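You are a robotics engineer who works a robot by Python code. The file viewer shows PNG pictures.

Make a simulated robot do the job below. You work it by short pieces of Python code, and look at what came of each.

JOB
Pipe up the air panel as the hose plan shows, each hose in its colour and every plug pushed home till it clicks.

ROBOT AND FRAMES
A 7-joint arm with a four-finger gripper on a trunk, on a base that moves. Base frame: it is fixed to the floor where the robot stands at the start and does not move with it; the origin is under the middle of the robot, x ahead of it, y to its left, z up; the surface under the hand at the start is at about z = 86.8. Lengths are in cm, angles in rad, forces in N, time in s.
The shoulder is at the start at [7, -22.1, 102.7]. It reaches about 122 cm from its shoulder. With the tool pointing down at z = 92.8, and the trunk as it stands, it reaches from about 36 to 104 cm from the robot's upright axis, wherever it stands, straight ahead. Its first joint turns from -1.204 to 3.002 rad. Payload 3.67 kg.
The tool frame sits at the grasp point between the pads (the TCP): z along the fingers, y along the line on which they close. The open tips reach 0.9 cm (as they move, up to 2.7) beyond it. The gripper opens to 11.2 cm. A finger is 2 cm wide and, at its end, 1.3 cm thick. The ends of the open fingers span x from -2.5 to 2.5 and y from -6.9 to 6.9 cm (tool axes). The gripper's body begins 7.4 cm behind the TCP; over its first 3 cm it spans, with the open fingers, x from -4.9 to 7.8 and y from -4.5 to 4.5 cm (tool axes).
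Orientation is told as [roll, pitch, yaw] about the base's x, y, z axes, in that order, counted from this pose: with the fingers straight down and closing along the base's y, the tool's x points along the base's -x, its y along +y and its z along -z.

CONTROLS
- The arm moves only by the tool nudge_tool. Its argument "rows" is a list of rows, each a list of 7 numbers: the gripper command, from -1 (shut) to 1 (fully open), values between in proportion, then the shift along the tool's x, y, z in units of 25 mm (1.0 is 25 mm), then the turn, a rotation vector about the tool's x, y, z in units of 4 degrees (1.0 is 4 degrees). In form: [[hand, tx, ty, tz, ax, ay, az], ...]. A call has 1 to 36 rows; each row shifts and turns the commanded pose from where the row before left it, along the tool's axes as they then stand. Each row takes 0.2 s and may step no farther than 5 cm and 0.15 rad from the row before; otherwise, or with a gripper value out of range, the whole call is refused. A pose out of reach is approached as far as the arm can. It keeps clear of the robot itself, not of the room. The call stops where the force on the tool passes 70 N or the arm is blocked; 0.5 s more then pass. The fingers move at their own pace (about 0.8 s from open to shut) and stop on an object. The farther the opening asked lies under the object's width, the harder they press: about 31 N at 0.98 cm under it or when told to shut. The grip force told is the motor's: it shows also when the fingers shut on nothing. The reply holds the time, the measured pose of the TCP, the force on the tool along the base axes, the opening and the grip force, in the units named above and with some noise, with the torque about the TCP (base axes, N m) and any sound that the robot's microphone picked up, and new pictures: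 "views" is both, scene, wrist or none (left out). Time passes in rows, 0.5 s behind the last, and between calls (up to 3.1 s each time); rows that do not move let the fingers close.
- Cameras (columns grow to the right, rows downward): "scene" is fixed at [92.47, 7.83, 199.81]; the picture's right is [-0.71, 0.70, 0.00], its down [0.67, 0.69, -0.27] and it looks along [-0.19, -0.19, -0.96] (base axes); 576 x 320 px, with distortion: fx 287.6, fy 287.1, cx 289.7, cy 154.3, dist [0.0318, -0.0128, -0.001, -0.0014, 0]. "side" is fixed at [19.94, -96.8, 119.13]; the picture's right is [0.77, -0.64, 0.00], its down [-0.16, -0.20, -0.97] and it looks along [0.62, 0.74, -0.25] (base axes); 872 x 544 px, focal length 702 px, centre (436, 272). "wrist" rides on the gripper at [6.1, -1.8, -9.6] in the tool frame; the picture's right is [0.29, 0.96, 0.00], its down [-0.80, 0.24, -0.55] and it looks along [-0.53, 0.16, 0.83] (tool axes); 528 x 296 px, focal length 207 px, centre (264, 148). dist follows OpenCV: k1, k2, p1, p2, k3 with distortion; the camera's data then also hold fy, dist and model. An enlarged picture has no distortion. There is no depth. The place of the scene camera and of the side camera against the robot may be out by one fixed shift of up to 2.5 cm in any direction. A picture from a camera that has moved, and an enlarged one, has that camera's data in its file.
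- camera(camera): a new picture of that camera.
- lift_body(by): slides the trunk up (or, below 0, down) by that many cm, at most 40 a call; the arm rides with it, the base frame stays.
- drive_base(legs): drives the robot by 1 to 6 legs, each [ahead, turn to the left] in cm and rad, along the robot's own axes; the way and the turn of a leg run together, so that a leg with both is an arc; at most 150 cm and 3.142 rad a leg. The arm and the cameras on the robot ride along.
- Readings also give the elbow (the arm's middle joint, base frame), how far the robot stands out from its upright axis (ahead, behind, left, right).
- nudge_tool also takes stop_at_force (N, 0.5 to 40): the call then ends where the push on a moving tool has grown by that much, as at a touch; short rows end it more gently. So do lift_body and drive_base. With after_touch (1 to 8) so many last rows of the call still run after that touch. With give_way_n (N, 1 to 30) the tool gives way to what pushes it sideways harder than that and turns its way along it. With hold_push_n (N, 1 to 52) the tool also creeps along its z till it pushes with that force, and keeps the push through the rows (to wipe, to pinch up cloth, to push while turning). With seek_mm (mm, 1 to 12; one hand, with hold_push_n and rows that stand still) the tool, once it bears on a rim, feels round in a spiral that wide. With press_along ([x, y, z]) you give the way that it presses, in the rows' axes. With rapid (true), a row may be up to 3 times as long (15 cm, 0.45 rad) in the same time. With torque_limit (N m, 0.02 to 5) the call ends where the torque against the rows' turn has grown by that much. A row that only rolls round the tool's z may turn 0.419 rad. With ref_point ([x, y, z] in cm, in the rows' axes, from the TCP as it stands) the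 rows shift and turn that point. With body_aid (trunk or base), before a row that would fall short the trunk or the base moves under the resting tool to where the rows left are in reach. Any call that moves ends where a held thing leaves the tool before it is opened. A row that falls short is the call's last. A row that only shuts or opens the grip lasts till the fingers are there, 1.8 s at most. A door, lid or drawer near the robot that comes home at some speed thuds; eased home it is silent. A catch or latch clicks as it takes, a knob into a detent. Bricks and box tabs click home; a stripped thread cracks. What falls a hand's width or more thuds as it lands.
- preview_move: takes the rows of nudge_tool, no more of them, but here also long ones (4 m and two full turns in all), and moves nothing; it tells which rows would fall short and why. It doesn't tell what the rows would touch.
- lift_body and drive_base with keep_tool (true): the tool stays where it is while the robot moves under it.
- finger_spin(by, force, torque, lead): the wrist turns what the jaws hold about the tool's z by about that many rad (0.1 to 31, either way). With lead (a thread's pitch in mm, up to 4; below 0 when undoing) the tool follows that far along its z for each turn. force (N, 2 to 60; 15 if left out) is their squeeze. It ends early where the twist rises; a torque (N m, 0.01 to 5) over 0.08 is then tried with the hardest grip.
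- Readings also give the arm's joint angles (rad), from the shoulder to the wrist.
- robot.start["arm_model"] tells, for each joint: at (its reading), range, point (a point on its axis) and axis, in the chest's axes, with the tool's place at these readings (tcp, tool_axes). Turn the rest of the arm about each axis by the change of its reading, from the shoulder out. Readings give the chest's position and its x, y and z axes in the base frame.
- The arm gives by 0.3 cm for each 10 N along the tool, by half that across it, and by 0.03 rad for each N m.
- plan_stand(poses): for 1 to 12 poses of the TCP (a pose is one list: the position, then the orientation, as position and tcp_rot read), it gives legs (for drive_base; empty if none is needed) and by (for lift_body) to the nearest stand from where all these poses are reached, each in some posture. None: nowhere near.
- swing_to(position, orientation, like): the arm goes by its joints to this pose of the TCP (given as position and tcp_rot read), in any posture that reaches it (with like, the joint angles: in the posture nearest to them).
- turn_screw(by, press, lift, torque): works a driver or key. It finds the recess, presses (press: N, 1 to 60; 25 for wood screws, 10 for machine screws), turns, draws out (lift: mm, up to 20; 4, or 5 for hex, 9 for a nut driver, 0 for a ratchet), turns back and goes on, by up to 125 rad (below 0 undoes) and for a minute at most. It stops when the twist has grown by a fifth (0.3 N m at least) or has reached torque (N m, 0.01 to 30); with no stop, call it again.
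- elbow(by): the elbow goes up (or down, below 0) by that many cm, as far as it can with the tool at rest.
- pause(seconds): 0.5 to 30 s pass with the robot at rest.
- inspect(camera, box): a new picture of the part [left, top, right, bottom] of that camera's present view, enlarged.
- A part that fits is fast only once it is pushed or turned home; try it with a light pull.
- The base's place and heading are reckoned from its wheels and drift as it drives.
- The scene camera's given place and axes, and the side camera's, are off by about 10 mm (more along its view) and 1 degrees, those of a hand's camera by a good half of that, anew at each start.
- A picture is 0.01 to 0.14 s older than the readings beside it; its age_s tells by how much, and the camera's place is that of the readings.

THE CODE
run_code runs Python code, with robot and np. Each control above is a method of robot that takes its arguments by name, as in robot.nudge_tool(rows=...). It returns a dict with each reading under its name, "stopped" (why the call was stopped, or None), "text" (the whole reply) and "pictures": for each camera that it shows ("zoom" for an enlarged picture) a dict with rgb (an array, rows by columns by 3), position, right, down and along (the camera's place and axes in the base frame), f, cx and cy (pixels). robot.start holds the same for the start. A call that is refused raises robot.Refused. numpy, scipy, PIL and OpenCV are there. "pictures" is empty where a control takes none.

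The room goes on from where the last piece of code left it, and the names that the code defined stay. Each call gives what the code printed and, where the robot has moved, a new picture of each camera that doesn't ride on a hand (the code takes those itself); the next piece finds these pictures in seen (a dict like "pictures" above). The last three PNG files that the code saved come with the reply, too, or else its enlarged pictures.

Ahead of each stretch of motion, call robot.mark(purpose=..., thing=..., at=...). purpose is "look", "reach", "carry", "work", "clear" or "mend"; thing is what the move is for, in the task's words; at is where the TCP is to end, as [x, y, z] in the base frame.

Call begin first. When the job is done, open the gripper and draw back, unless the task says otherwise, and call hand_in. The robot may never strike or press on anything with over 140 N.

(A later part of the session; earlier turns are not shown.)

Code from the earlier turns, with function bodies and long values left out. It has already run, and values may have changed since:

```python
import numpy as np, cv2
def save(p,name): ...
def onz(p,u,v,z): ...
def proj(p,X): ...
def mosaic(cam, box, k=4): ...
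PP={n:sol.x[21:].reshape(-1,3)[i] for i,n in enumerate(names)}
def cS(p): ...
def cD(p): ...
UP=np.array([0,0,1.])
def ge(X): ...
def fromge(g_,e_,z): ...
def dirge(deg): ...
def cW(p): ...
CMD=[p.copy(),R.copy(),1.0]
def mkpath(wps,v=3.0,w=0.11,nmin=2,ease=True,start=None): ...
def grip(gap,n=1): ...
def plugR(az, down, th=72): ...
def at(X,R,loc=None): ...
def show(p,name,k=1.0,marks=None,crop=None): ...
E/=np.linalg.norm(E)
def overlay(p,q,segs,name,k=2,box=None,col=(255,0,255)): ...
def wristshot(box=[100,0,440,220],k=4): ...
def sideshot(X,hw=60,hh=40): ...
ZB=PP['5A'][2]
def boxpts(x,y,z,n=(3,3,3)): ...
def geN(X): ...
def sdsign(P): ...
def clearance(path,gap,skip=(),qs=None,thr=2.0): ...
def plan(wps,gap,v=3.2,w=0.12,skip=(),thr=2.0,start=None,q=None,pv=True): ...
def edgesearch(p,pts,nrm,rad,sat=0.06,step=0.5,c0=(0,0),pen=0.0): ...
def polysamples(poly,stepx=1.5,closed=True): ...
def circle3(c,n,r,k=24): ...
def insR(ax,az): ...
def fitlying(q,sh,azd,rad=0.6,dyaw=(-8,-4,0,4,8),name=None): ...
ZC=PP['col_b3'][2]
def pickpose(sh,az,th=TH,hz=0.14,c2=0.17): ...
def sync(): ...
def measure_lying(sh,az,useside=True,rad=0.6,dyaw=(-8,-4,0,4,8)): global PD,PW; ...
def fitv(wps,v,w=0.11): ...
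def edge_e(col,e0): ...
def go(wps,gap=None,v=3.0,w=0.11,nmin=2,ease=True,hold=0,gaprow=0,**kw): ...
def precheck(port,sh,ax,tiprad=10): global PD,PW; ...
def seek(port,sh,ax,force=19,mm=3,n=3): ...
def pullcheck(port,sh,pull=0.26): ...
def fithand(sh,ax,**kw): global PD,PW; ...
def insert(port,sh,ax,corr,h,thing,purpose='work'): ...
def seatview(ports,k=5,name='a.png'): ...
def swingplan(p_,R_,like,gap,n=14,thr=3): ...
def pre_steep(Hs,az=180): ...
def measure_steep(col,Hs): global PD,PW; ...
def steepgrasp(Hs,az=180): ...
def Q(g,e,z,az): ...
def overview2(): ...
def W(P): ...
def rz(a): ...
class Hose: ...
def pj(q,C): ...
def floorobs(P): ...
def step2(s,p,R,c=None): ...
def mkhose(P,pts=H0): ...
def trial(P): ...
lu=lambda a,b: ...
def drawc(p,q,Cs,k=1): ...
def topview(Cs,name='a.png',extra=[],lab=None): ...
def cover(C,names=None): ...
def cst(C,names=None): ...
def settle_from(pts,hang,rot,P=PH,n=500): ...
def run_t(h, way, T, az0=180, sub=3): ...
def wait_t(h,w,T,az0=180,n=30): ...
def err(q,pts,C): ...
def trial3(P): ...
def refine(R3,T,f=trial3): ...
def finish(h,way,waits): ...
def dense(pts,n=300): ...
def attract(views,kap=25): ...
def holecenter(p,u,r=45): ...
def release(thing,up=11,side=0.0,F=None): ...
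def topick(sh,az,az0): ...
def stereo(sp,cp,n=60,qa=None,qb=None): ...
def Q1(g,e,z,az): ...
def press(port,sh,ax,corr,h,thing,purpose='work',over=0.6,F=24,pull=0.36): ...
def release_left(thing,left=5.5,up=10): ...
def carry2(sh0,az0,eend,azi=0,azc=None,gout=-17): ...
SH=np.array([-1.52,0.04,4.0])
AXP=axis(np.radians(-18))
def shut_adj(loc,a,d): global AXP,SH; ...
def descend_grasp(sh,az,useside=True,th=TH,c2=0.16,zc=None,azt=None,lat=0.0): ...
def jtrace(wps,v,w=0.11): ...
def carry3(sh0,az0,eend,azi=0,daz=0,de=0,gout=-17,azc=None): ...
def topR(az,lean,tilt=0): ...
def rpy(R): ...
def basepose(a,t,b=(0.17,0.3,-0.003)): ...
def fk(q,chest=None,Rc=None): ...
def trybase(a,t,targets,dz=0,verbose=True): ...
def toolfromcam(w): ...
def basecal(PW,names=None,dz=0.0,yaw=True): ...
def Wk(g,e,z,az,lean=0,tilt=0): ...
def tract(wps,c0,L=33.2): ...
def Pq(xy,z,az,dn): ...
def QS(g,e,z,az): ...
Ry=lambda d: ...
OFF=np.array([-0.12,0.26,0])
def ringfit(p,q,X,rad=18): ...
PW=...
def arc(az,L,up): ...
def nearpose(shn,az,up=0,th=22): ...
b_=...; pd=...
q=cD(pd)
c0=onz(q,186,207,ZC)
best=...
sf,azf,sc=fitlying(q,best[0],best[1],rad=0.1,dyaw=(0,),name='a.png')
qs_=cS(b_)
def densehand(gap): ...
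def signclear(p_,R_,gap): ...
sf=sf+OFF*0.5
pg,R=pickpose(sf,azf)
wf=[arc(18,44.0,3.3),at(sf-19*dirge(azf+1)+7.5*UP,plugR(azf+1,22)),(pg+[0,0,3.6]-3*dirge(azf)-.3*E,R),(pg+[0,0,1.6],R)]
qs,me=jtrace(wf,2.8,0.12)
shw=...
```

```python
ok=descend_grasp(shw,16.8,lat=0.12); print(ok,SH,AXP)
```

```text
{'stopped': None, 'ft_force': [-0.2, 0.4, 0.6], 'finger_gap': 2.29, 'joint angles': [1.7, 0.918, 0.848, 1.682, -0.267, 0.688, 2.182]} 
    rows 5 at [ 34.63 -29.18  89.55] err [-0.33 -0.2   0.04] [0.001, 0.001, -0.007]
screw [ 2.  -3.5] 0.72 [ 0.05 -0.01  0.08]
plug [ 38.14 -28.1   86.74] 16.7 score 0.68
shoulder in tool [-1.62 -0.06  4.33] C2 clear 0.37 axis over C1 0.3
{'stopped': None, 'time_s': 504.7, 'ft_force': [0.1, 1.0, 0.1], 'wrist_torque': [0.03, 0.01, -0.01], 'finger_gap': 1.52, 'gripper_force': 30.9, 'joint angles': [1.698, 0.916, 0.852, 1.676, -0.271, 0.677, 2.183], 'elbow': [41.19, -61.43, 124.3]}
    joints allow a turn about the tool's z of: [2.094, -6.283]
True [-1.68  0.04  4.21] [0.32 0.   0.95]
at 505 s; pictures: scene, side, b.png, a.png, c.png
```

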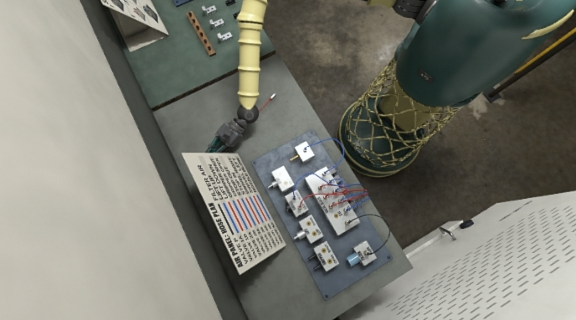

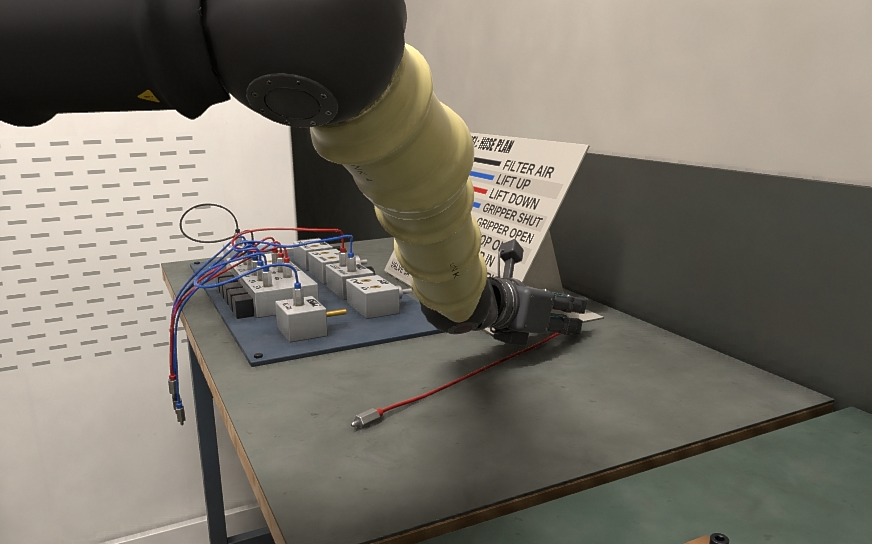

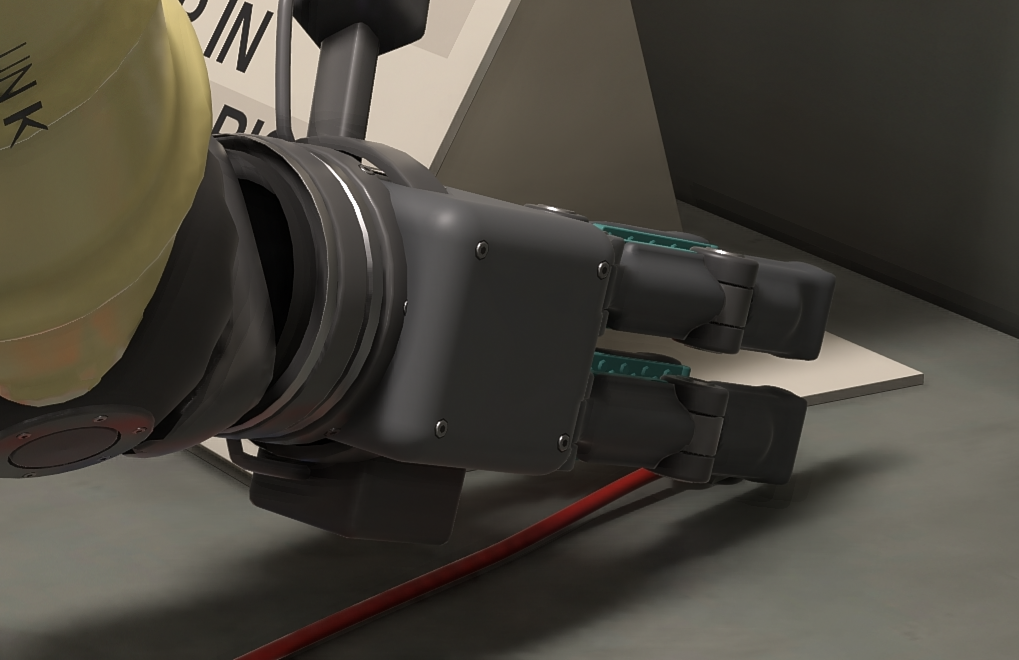

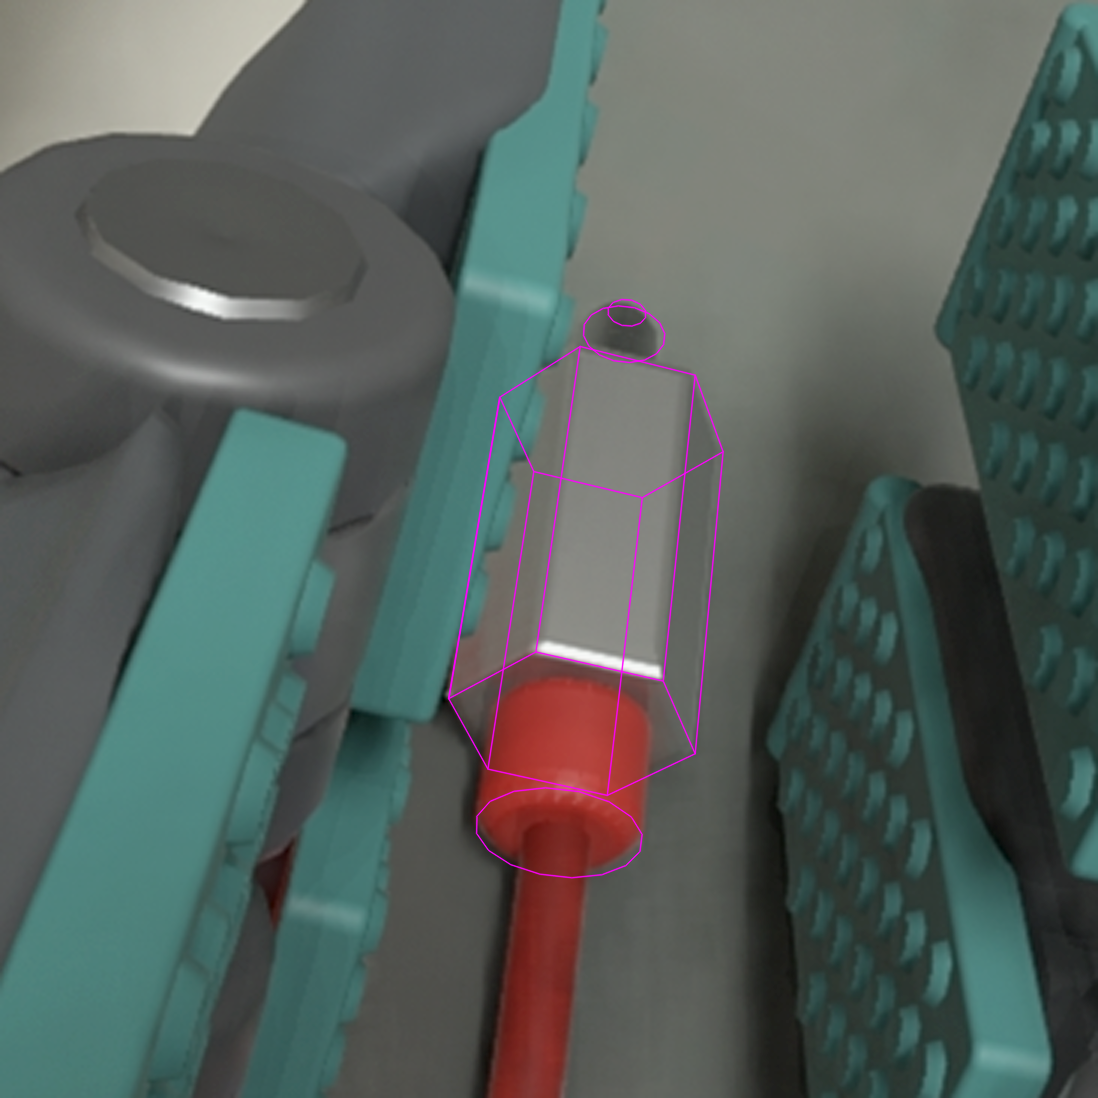

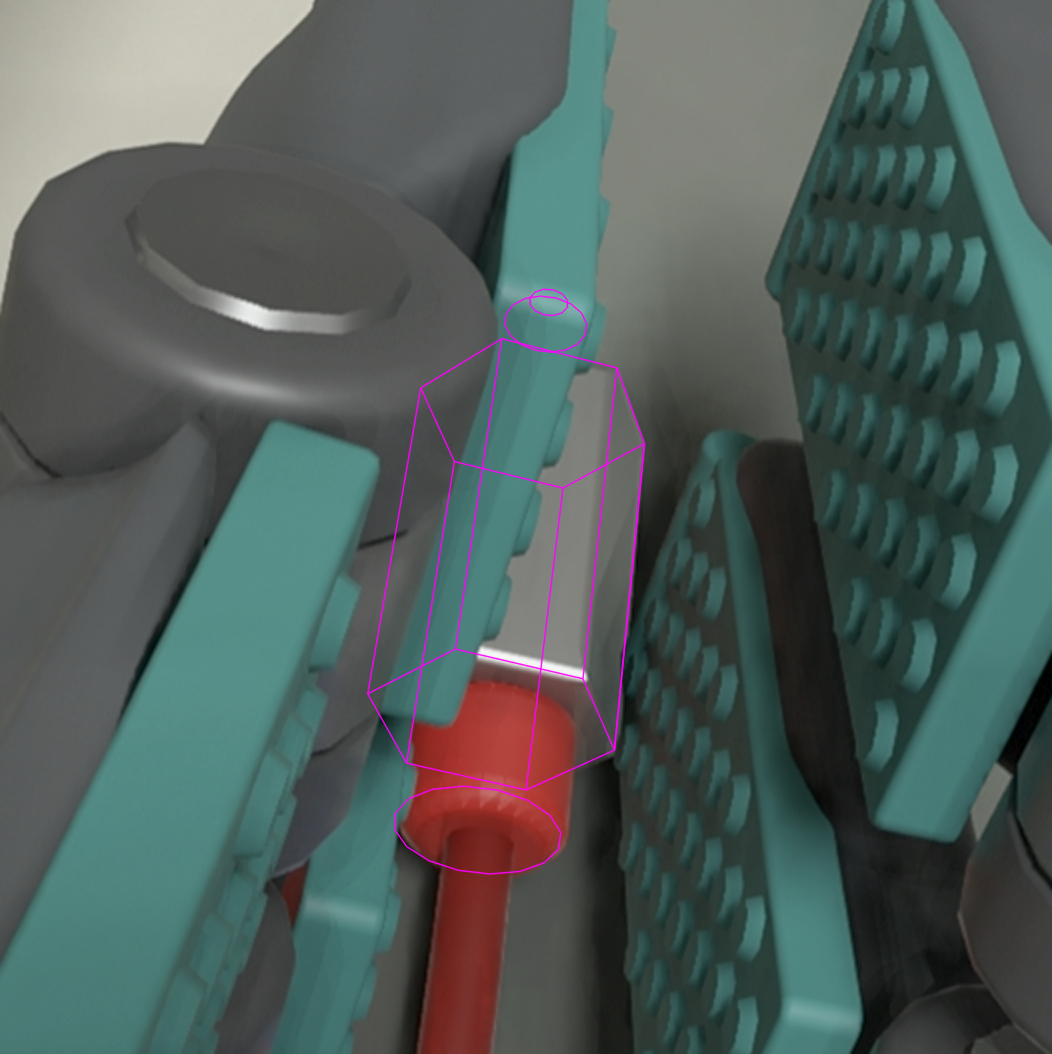

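```python
shc=CMD[0]+CMD[1]@SH
wc=carry3(shc,16.8,20,-10,-10,-2.5)
wc[0]=at(shc-1.2*dirge(17)-0.7*E+3.0*UP,plugR(16.8,0))
pe,q1=plan(wc,1.5,v=3.3,thr=3); qs,me=jtrace(wc,3.3); print(qs[::4])
sc_=[min(signclear(p_,R_,1.5).values()) for p_,R_ in mkpath(wc[:3],1.0,0.05)]; print(np.round(sc_[:25],1))
if me<0.2 and np.abs(np.diff(qs,axis=0)).max()<0.3 and min(sc_)>0.6:
    robot.mark(purpose='carry',thing='red hose to VALVE 1B',at=wc[-1][0].tolist())
    r=go(wc,v=3.2)
    SH1,AX1=fithand(SH,AXP)
    a_=mosaic('side',[100,100,400,430],4); save(a_,'a.png')
```

```text
39 rows; end q [ 2.31 -0.04  0.82  1.68  2.82  0.98  1.32] margin 0.02 j 1 err 0.0 step 0.3 min|q6| 0.47 elb [ 47. -17. 156.]
   near: {('finger', 'table'): (1.24, 0), ('finger', 'sign'): (1.2, 0), ('knuckle', 'table'): (2.43, 0), ('knuckle', 'sign'): (1.76, 0), ('body', 'sign'): (2.57, 0), ('box', 'table'): (2.5, 0)}
    every row is in reach
[[ 1.72  0.93  0.85  1.69 -0.26  0.67  2.17]
 [ 2.15  0.91  0.58  1.85  0.39  0.62  1.82]
 [ 2.58  0.65  0.24  1.89  1.36  0.47  1.3 ]
 [ 2.78  0.73  0.28  1.88  2.01  0.88  0.73]
 [ 2.94  0.78  0.25  1.93  2.23  1.21  0.69]
 [ 2.93  0.77  0.4   2.12  2.33  1.29  0.9 ]
 [ 2.8   0.59  0.58  2.16  2.53  1.21  1.02]
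 [ 2.62  0.4   0.71  2.12  2.65  1.09  1.1 ]
 [ 2.49  0.19  0.79  1.99  2.76  0.98  1.25]
 [ 2.36  0.    0.82  1.76  2.82  0.96  1.33]]
[0.5 1.1 1.8 1.8 1.8 1.8 2.  2.1 2.1 2.  2.  2.  2.1 2.3 2.7 3.1 3.7 4.2 4.8 5.5 6.1 6.8 7.5 8.2 8.9]
at 505 s; pictures: scene, side
```

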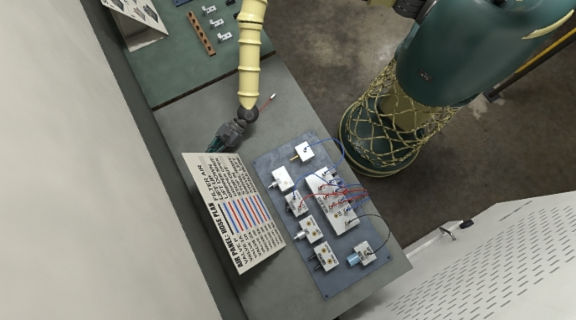

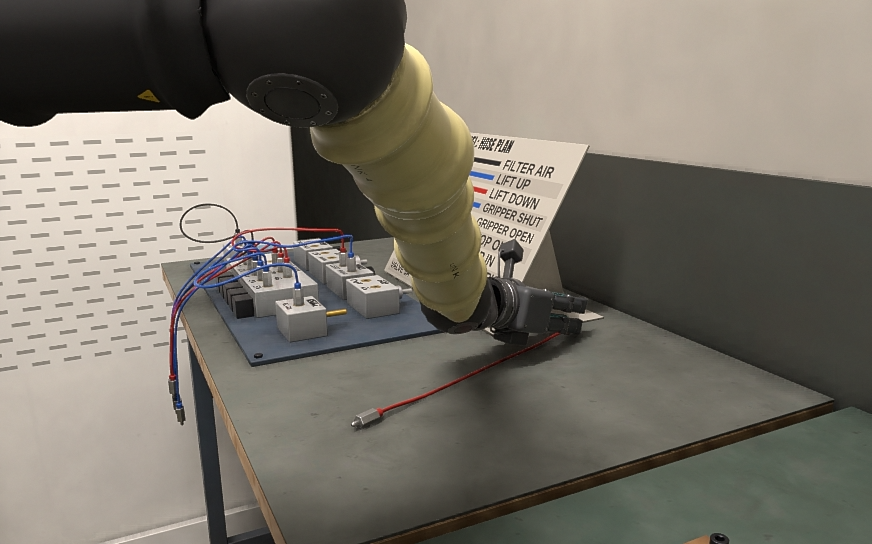

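```python
for daz,de in((-20,-2.5),(-30,-2.5),(-38,-1.5),(-45,-1.5)):
    wc=carry3(shc,16.8,20,-10,daz,de); wc[0]=at(shc-1.2*dirge(17)-0.7*E+3.0*UP,plugR(16.8,0))
    wc[1]=at(shc-10*dirge(17)-1*E+19*UP,plugR(16.8+daz*.55,25))
    qs,me=jtrace(wc,3.3); sc_=[min(signclear(p_,R_,1.5).values()) for p_,R_ in mkpath(wc[:3],1.0,0.05)]
    print(daz,len(qs),'step',np.abs(np.diff(qs,axis=0)).max().round(2),'j1 max',qs[:,0].max().round(2),'j5 max',qs[:,4].max().round(2),'q6 min',qs[:,5].min().round(2),'sign',min(sc_[2:]),me)
```

```text
-20 39 step 0.25 j1 max 2.93 j5 max 2.79 q6 min 0.63 sign 1.77 0.0006261869406170462
-30 39 step 0.22 j1 max 2.85 j5 max 2.67 q6 min 0.67 sign 1.76 0.000590681069998775
-38 38 step 0.23 j1 max 2.77 j5 max 2.59 q6 min 0.67 sign 1.75 0.00042105116008995413
-45 39 step 0.24 j1 max 2.71 j5 max 2.54 q6 min 0.67 sign 1.75 0.0006937686725641724
at 505 s; pictures: none, as the robot has not moved
```

```python
daz,de=-34,-2
wc=carry3(shc,16.8,20,-10,daz,de); wc[0]=at(shc-1.2*dirge(17)-0.7*E+3.0*UP,plugR(16.8,0))
wc[1]=at(shc-10*dirge(17)-1*E+19*UP,plugR(16.8+daz*.55,25))
pe,q1=plan(wc,1.5,v=3.3,thr=3)
robot.mark(purpose='carry',thing='red hose to VALVE 1B',at=wc[-1][0].tolist())
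r=go(wc,v=fitv(wc,3.2,0.12),w=0.12)
SH1,AX1=fithand(SH,AXP)
a_=mosaic('side',[100,100,400,430],4); save(a_,'a.png')
```

```text
39 rows; end q [2.22 0.04 0.95 1.68 2.63 1.04 1.47] margin 0.15 j 1 err 0.0 step 0.22 min|q6| 0.67 elb [ 50. -21. 152.]
   near: {('finger', 'table'): (1.24, 0), ('finger', 'sign'): (1.2, 0), ('knuckle', 'table'): (2.43, 0), ('knuckle', 'sign'): (1.77, 0), ('body', 'sign'): (2.57, 0), ('box', 'table'): (2.5, 0)}
    every row is in reach
{'stopped': None, 'ft_force': [-0.6, -0.4, 0.2], 'finger_gap': 1.52, 'joint angles': [2.135, 0.091, 1.049, 1.679, 2.492, 1.094, 1.576]} 
    rows 36 at [-11.57  19.58 108.66] err [0.08 0.03 0.18] [0.0, -0.002, -0.005]
in hand [-1.68  0.03  4.17] angle -19.5 screw [8. 0.] [0.85 1.   0.72] cost 1.67
at 518 s; pictures: scene, side, c.png, a.png
```

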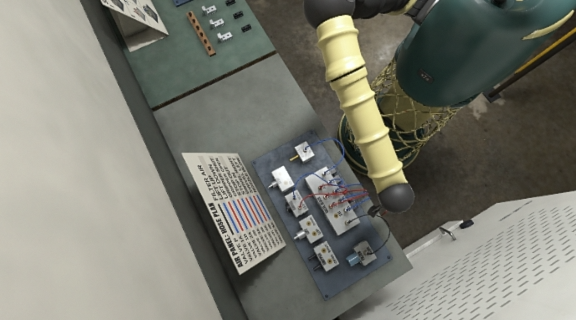

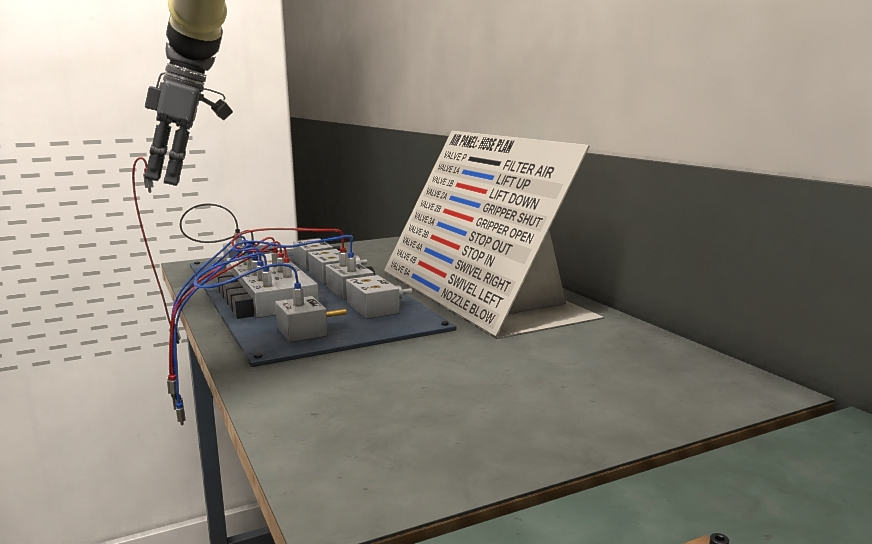

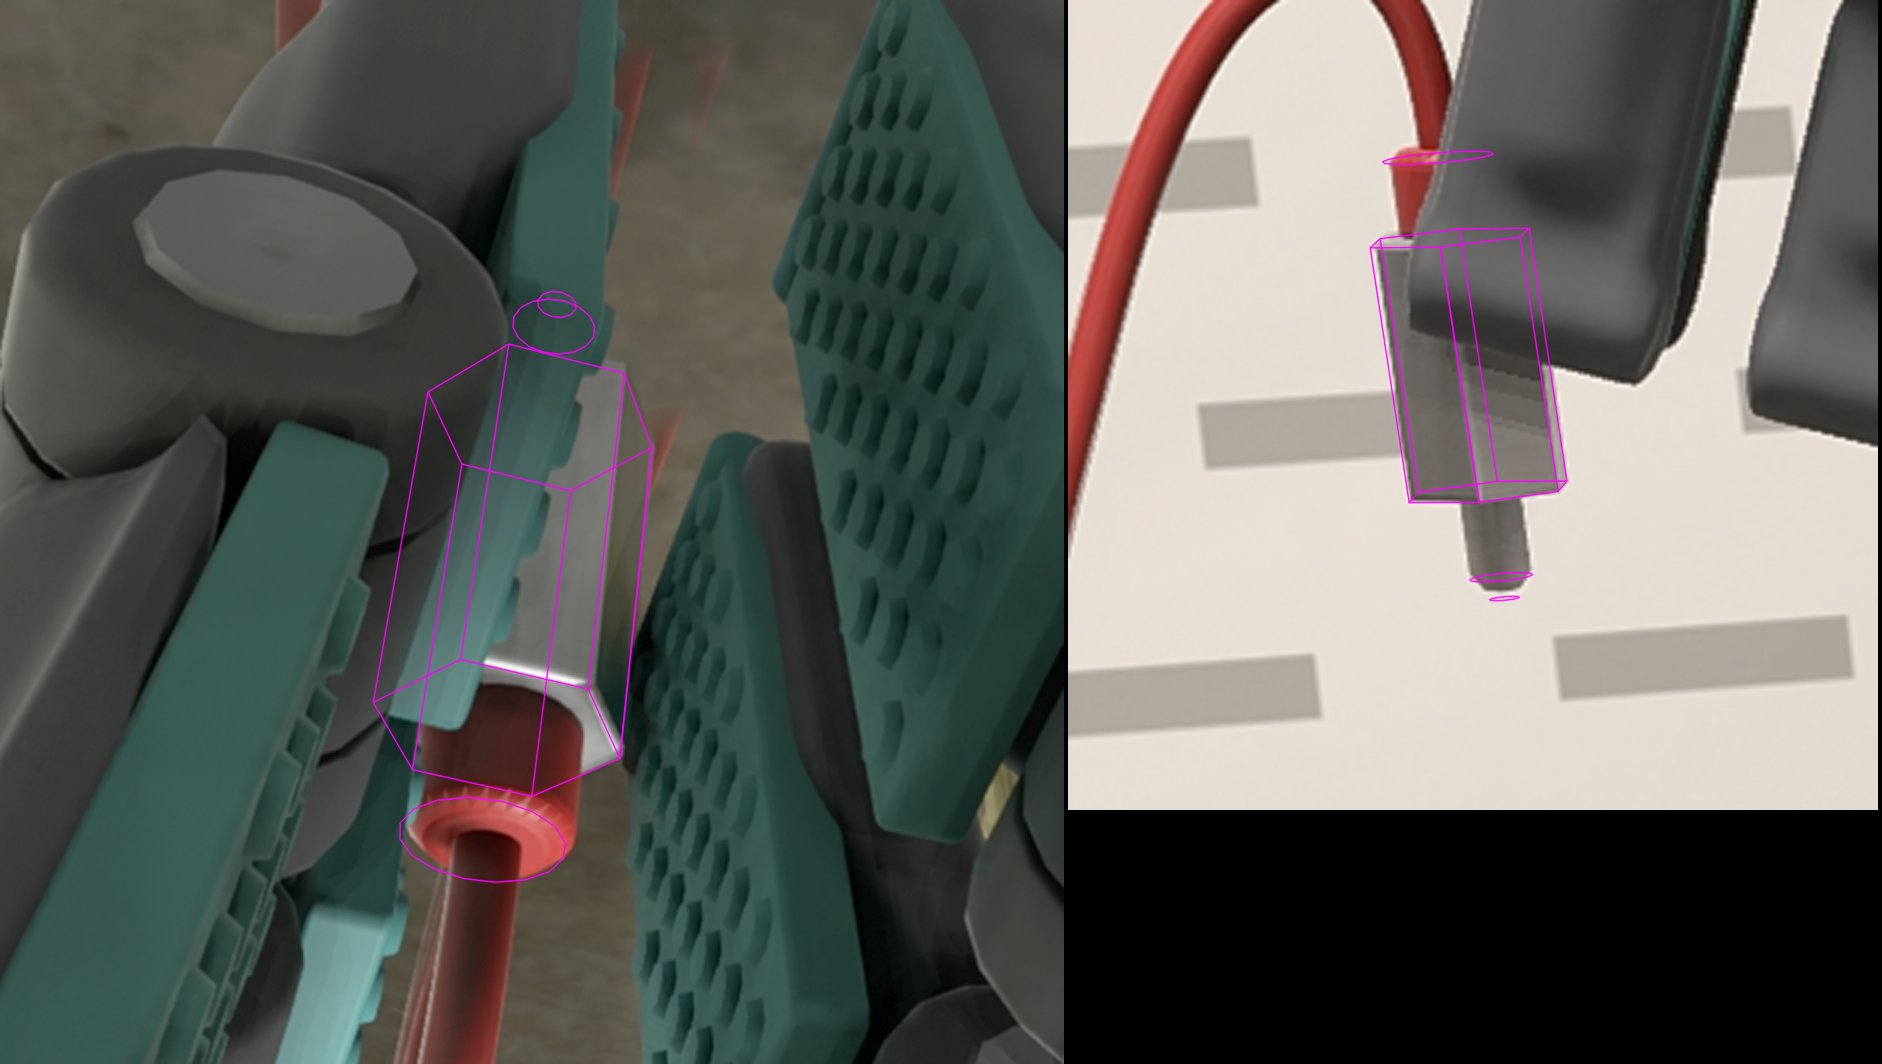

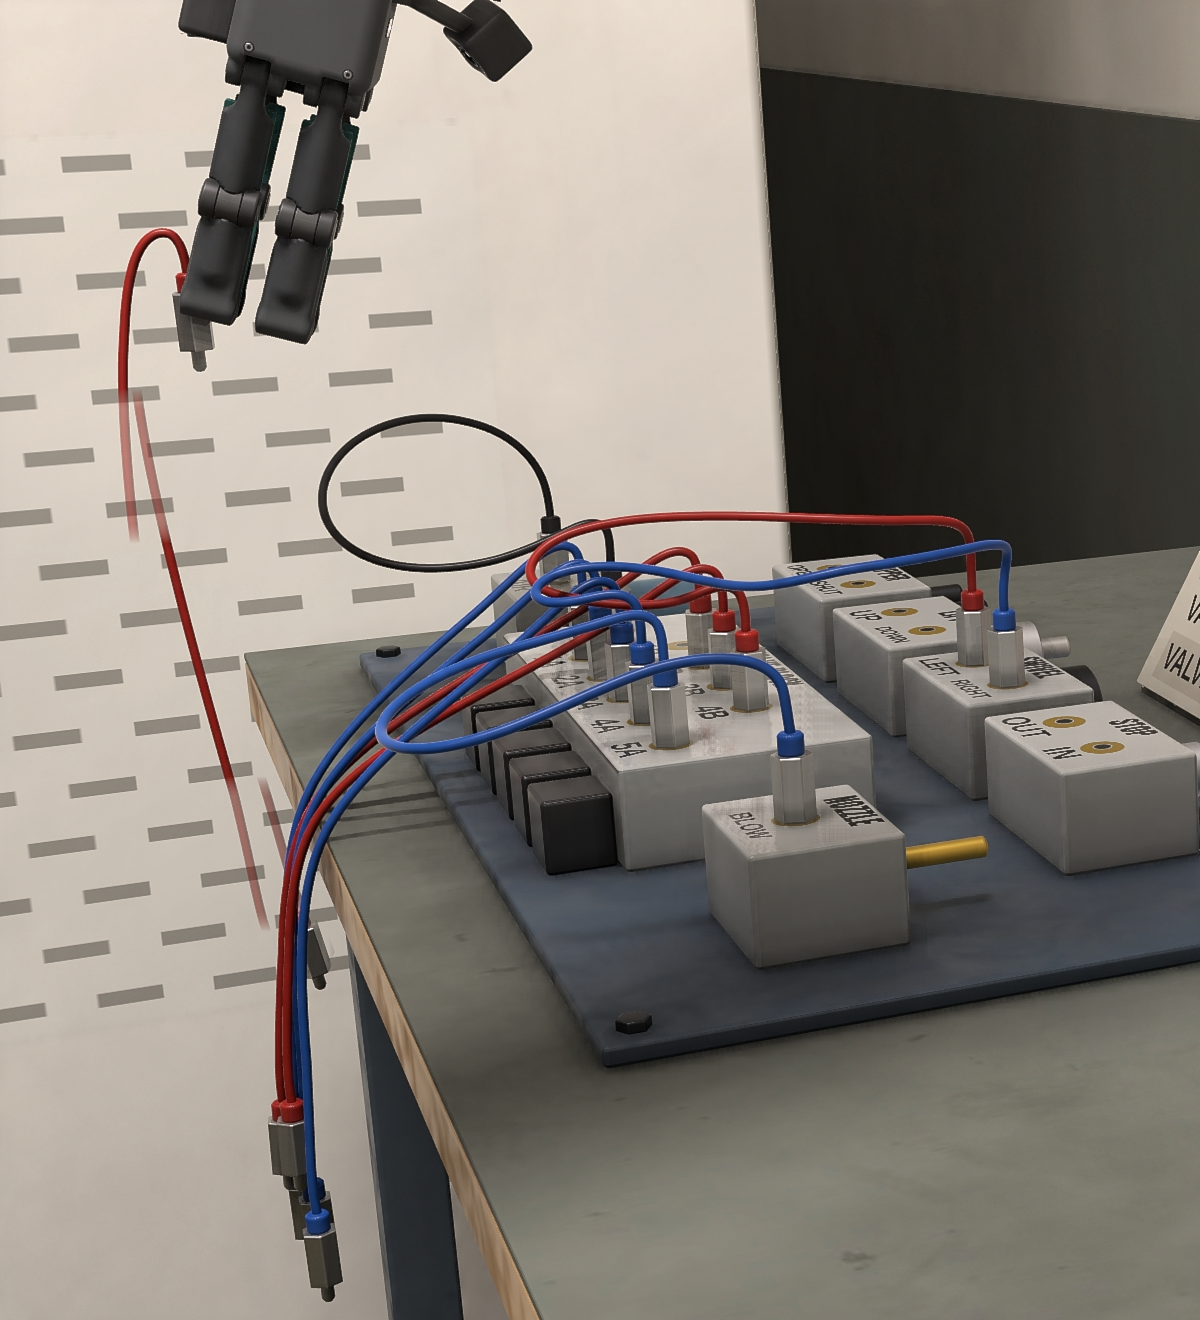

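```python
for i in range(12): robot.camera(camera='side')
sync(); az=-15
wi=[Q1(-7,20.3,102.8,-12),Q1(0.5,18.2,99.6,az),Q1(3.7,16.6,96,az),at(PP['1B']+OFF+[0,0,2.0],insR(AX1,az),SH1)]
plan(wi,1.5,v=2.0,thr=2.0)
robot.mark(purpose='carry',thing='red hose to VALVE 1B',at=wi[-1][0].tolist())
r=go(wi,v=1.9)
corr,hh,cw=precheck('1B',SH1,AX1)
b_=mosaic('scene',[300,140,420,260],6); save(b_,'c.png')
```

```text
15 rows; end q [1.89 0.13 0.94 1.34 2.44 1.17 1.34] margin 0.37 j 5 err 0.0 step 0.04 min|q6| 1.1 elb [ 57. -26. 137.]
   near: {('finger', 'plug2B'): (1.25, 14)}
    every row is in reach
{'stopped': None, 'ft_force': [1.0, -0.3, -0.1], 'finger_gap': 1.52, 'joint angles': [1.89, 0.134, 0.946, 1.342, 2.423, 1.173, 1.346]} 
    rows 15 at [ 6.79 15.4  96.45] err [-0.12 -0.05  0.03] [-0.004, -0.003, 0.006]
ports seen {}
wrist: tip-port [-0.26  0.18] tilt [ 0.19 -0.24] screw [13.  1.] 0.79
side: lateral -0.06 (wrist says -0.31 ) n [ 0.9  -0.44] shoulder height 2.04 (arm says 2.0 ) score 0.77
correction [ 0.12 -0.12]
at 528 s; pictures: scene, side, b.png, a.png, c.png
```

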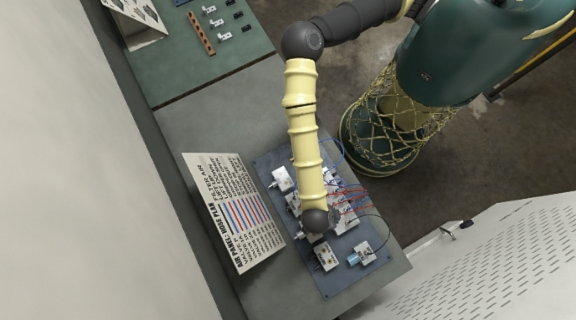

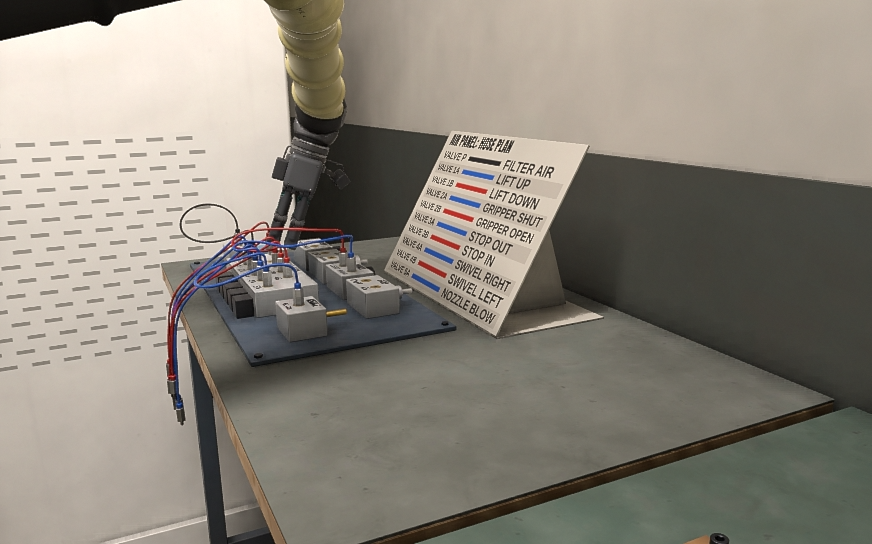

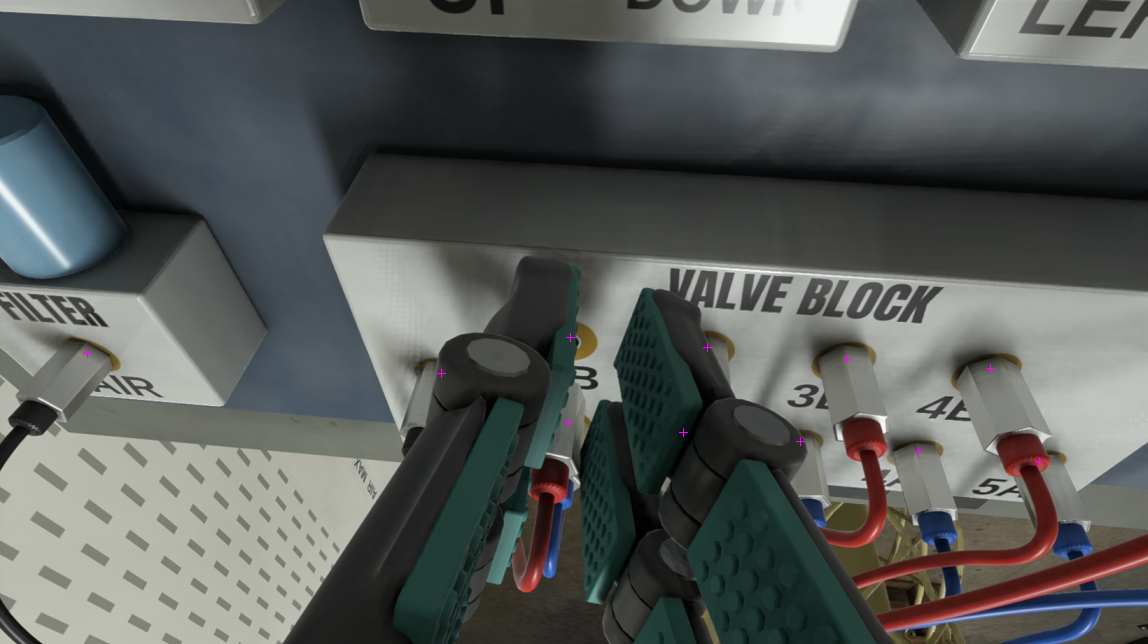

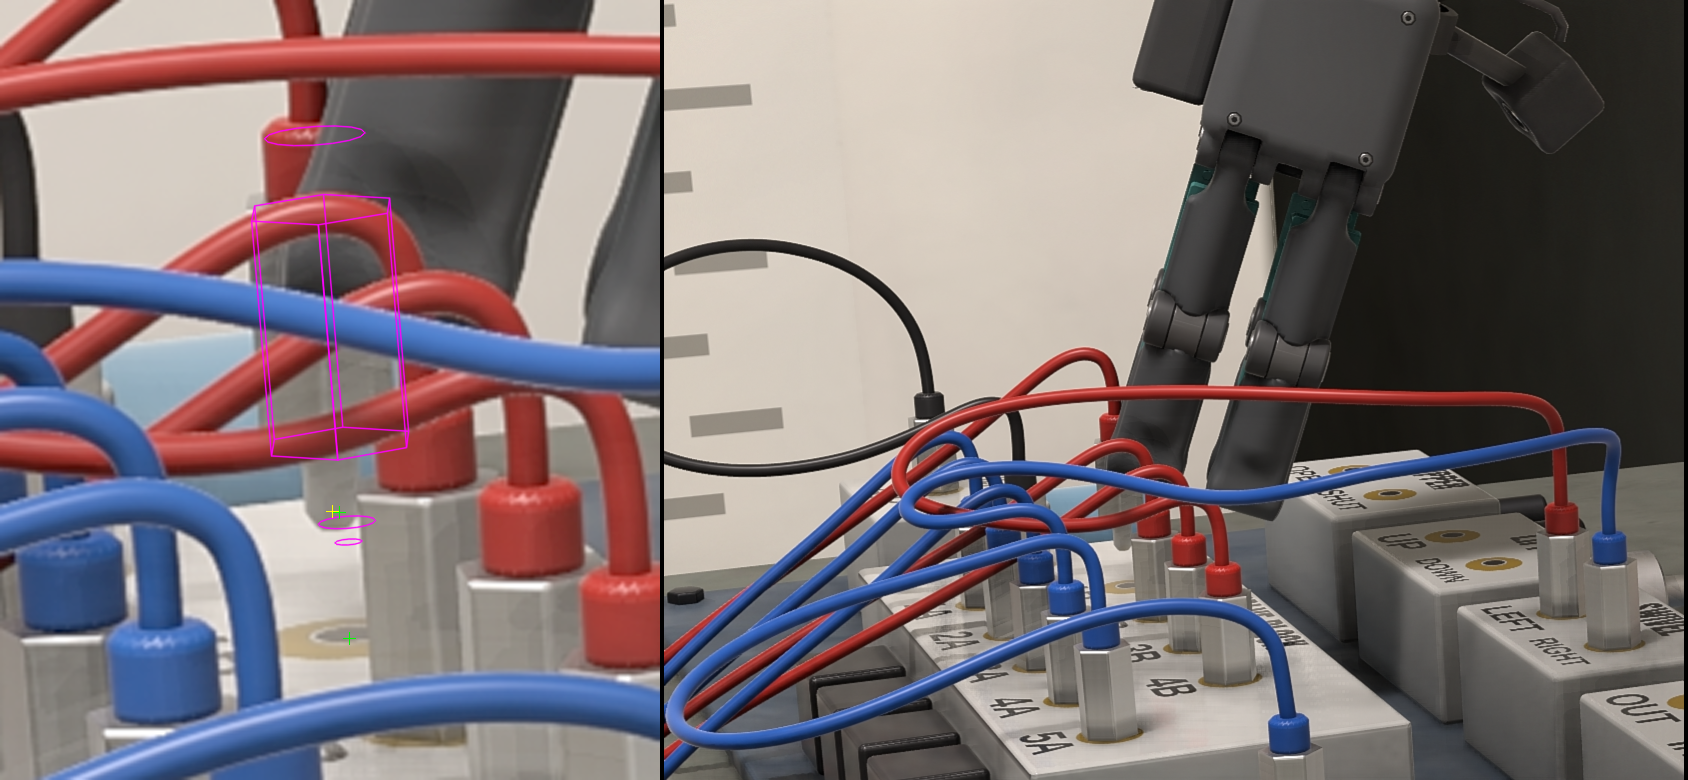

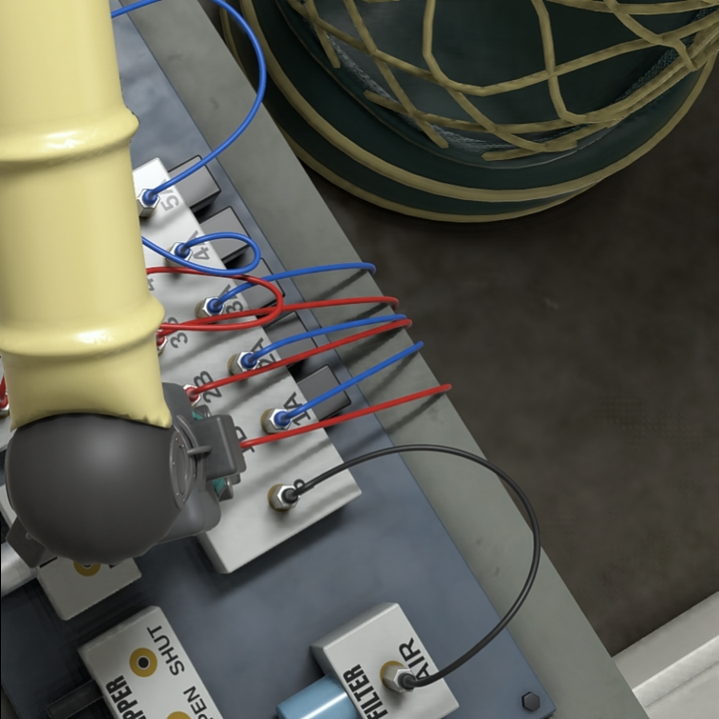

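```python
q=cW(PW); t,Rm=toolfromcam(PW)
def halfring(p,q,X,rad=20,side=1):
    c=proj(q,X); P=[];N=[]
    for r_ in(0.87,0.38):
        a,b=polysamples(np.array([proj(q,Y) for Y in circle3(X,UP,r_,48)]),1.5); k=(a[:,0]-c[0])*side>(8 if r_>.5 else 9); P.append(a[k]);N.append(b[k])
    o,sc=edgesearch(p,np.vstack(P),np.vstack(N),rad,step=1,pen=0.02); return c+o,sc
u,sc=halfring(PW,q,PP['1B']); print(u-proj(q,PP['1B']),sc)
po=(onz(q,*u,ZB)-PP['1B'])[:2]; print(po); cw=-((t+Rm@(SH1+.75*AX1)-PP['1B'])[:2]-po); print('corr',cw)
im=overlay(PW,q,[circle3(onz(q,*u,ZB),UP,.87,32),circle3(onz(q,*u,ZB),UP,.38,32)],'a.png',4,box=[740,420,920,560])
```

```text
[-4.  5.] 0.9001782817209305
[-0.13  0.12]
corr [ 0.13 -0.07]
at 528 s; pictures: a.png
```

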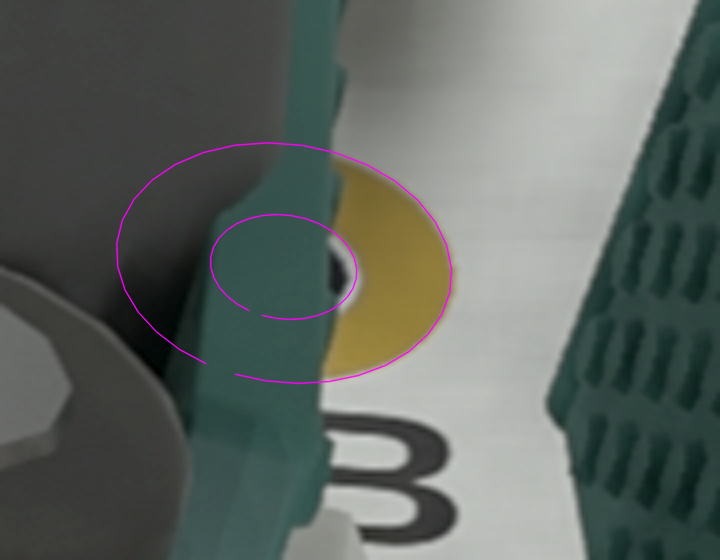

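```python
ok=press('1B',SH1,AX1,np.array([0.09,-0.05]),2.02,'red hose plug into VALVE 1B'); print(ok)
PW=wristshot([130,40,420,230],4); save(PW,'b.png')
e_,v_,ps=edge_e('r',19.5); print(e_,v_)
pd=sideshot(fromge(-14.3,e_,71),35,45); q=cD(pd); show(pd,'a.png',1.5,[(proj(q,fromge(-14.3,e_,z_)),) for z_ in(66,68,70,72,74)])
```

```text
{'stopped': None, 'ft_force': [-1.6, 1.7, 11.2], 'finger_gap': 1.52} heard: snap shoulder [-0.06  0.27 -0.02] tilt [-0.7  0.5]
{'stopped': None, 'ft_force': [-2.0, 1.1, -4.3], 'finger_gap': 1.52, 'joint angles': [1.864, 0.133, 0.942, 1.332, 2.416, 1.157, 1.337]} 
    rows 4 at [ 6.87 15.55 94.53] err [-0.1   0.13 -0.01] [0.001, 0.004, 0.006]
pull [-1.22, 1.1, -3.8] rose by 0.18 
True
19.150000000000052 0.7767043002154961
at 531 s; pictures: scene, side, b.png, a.png
```

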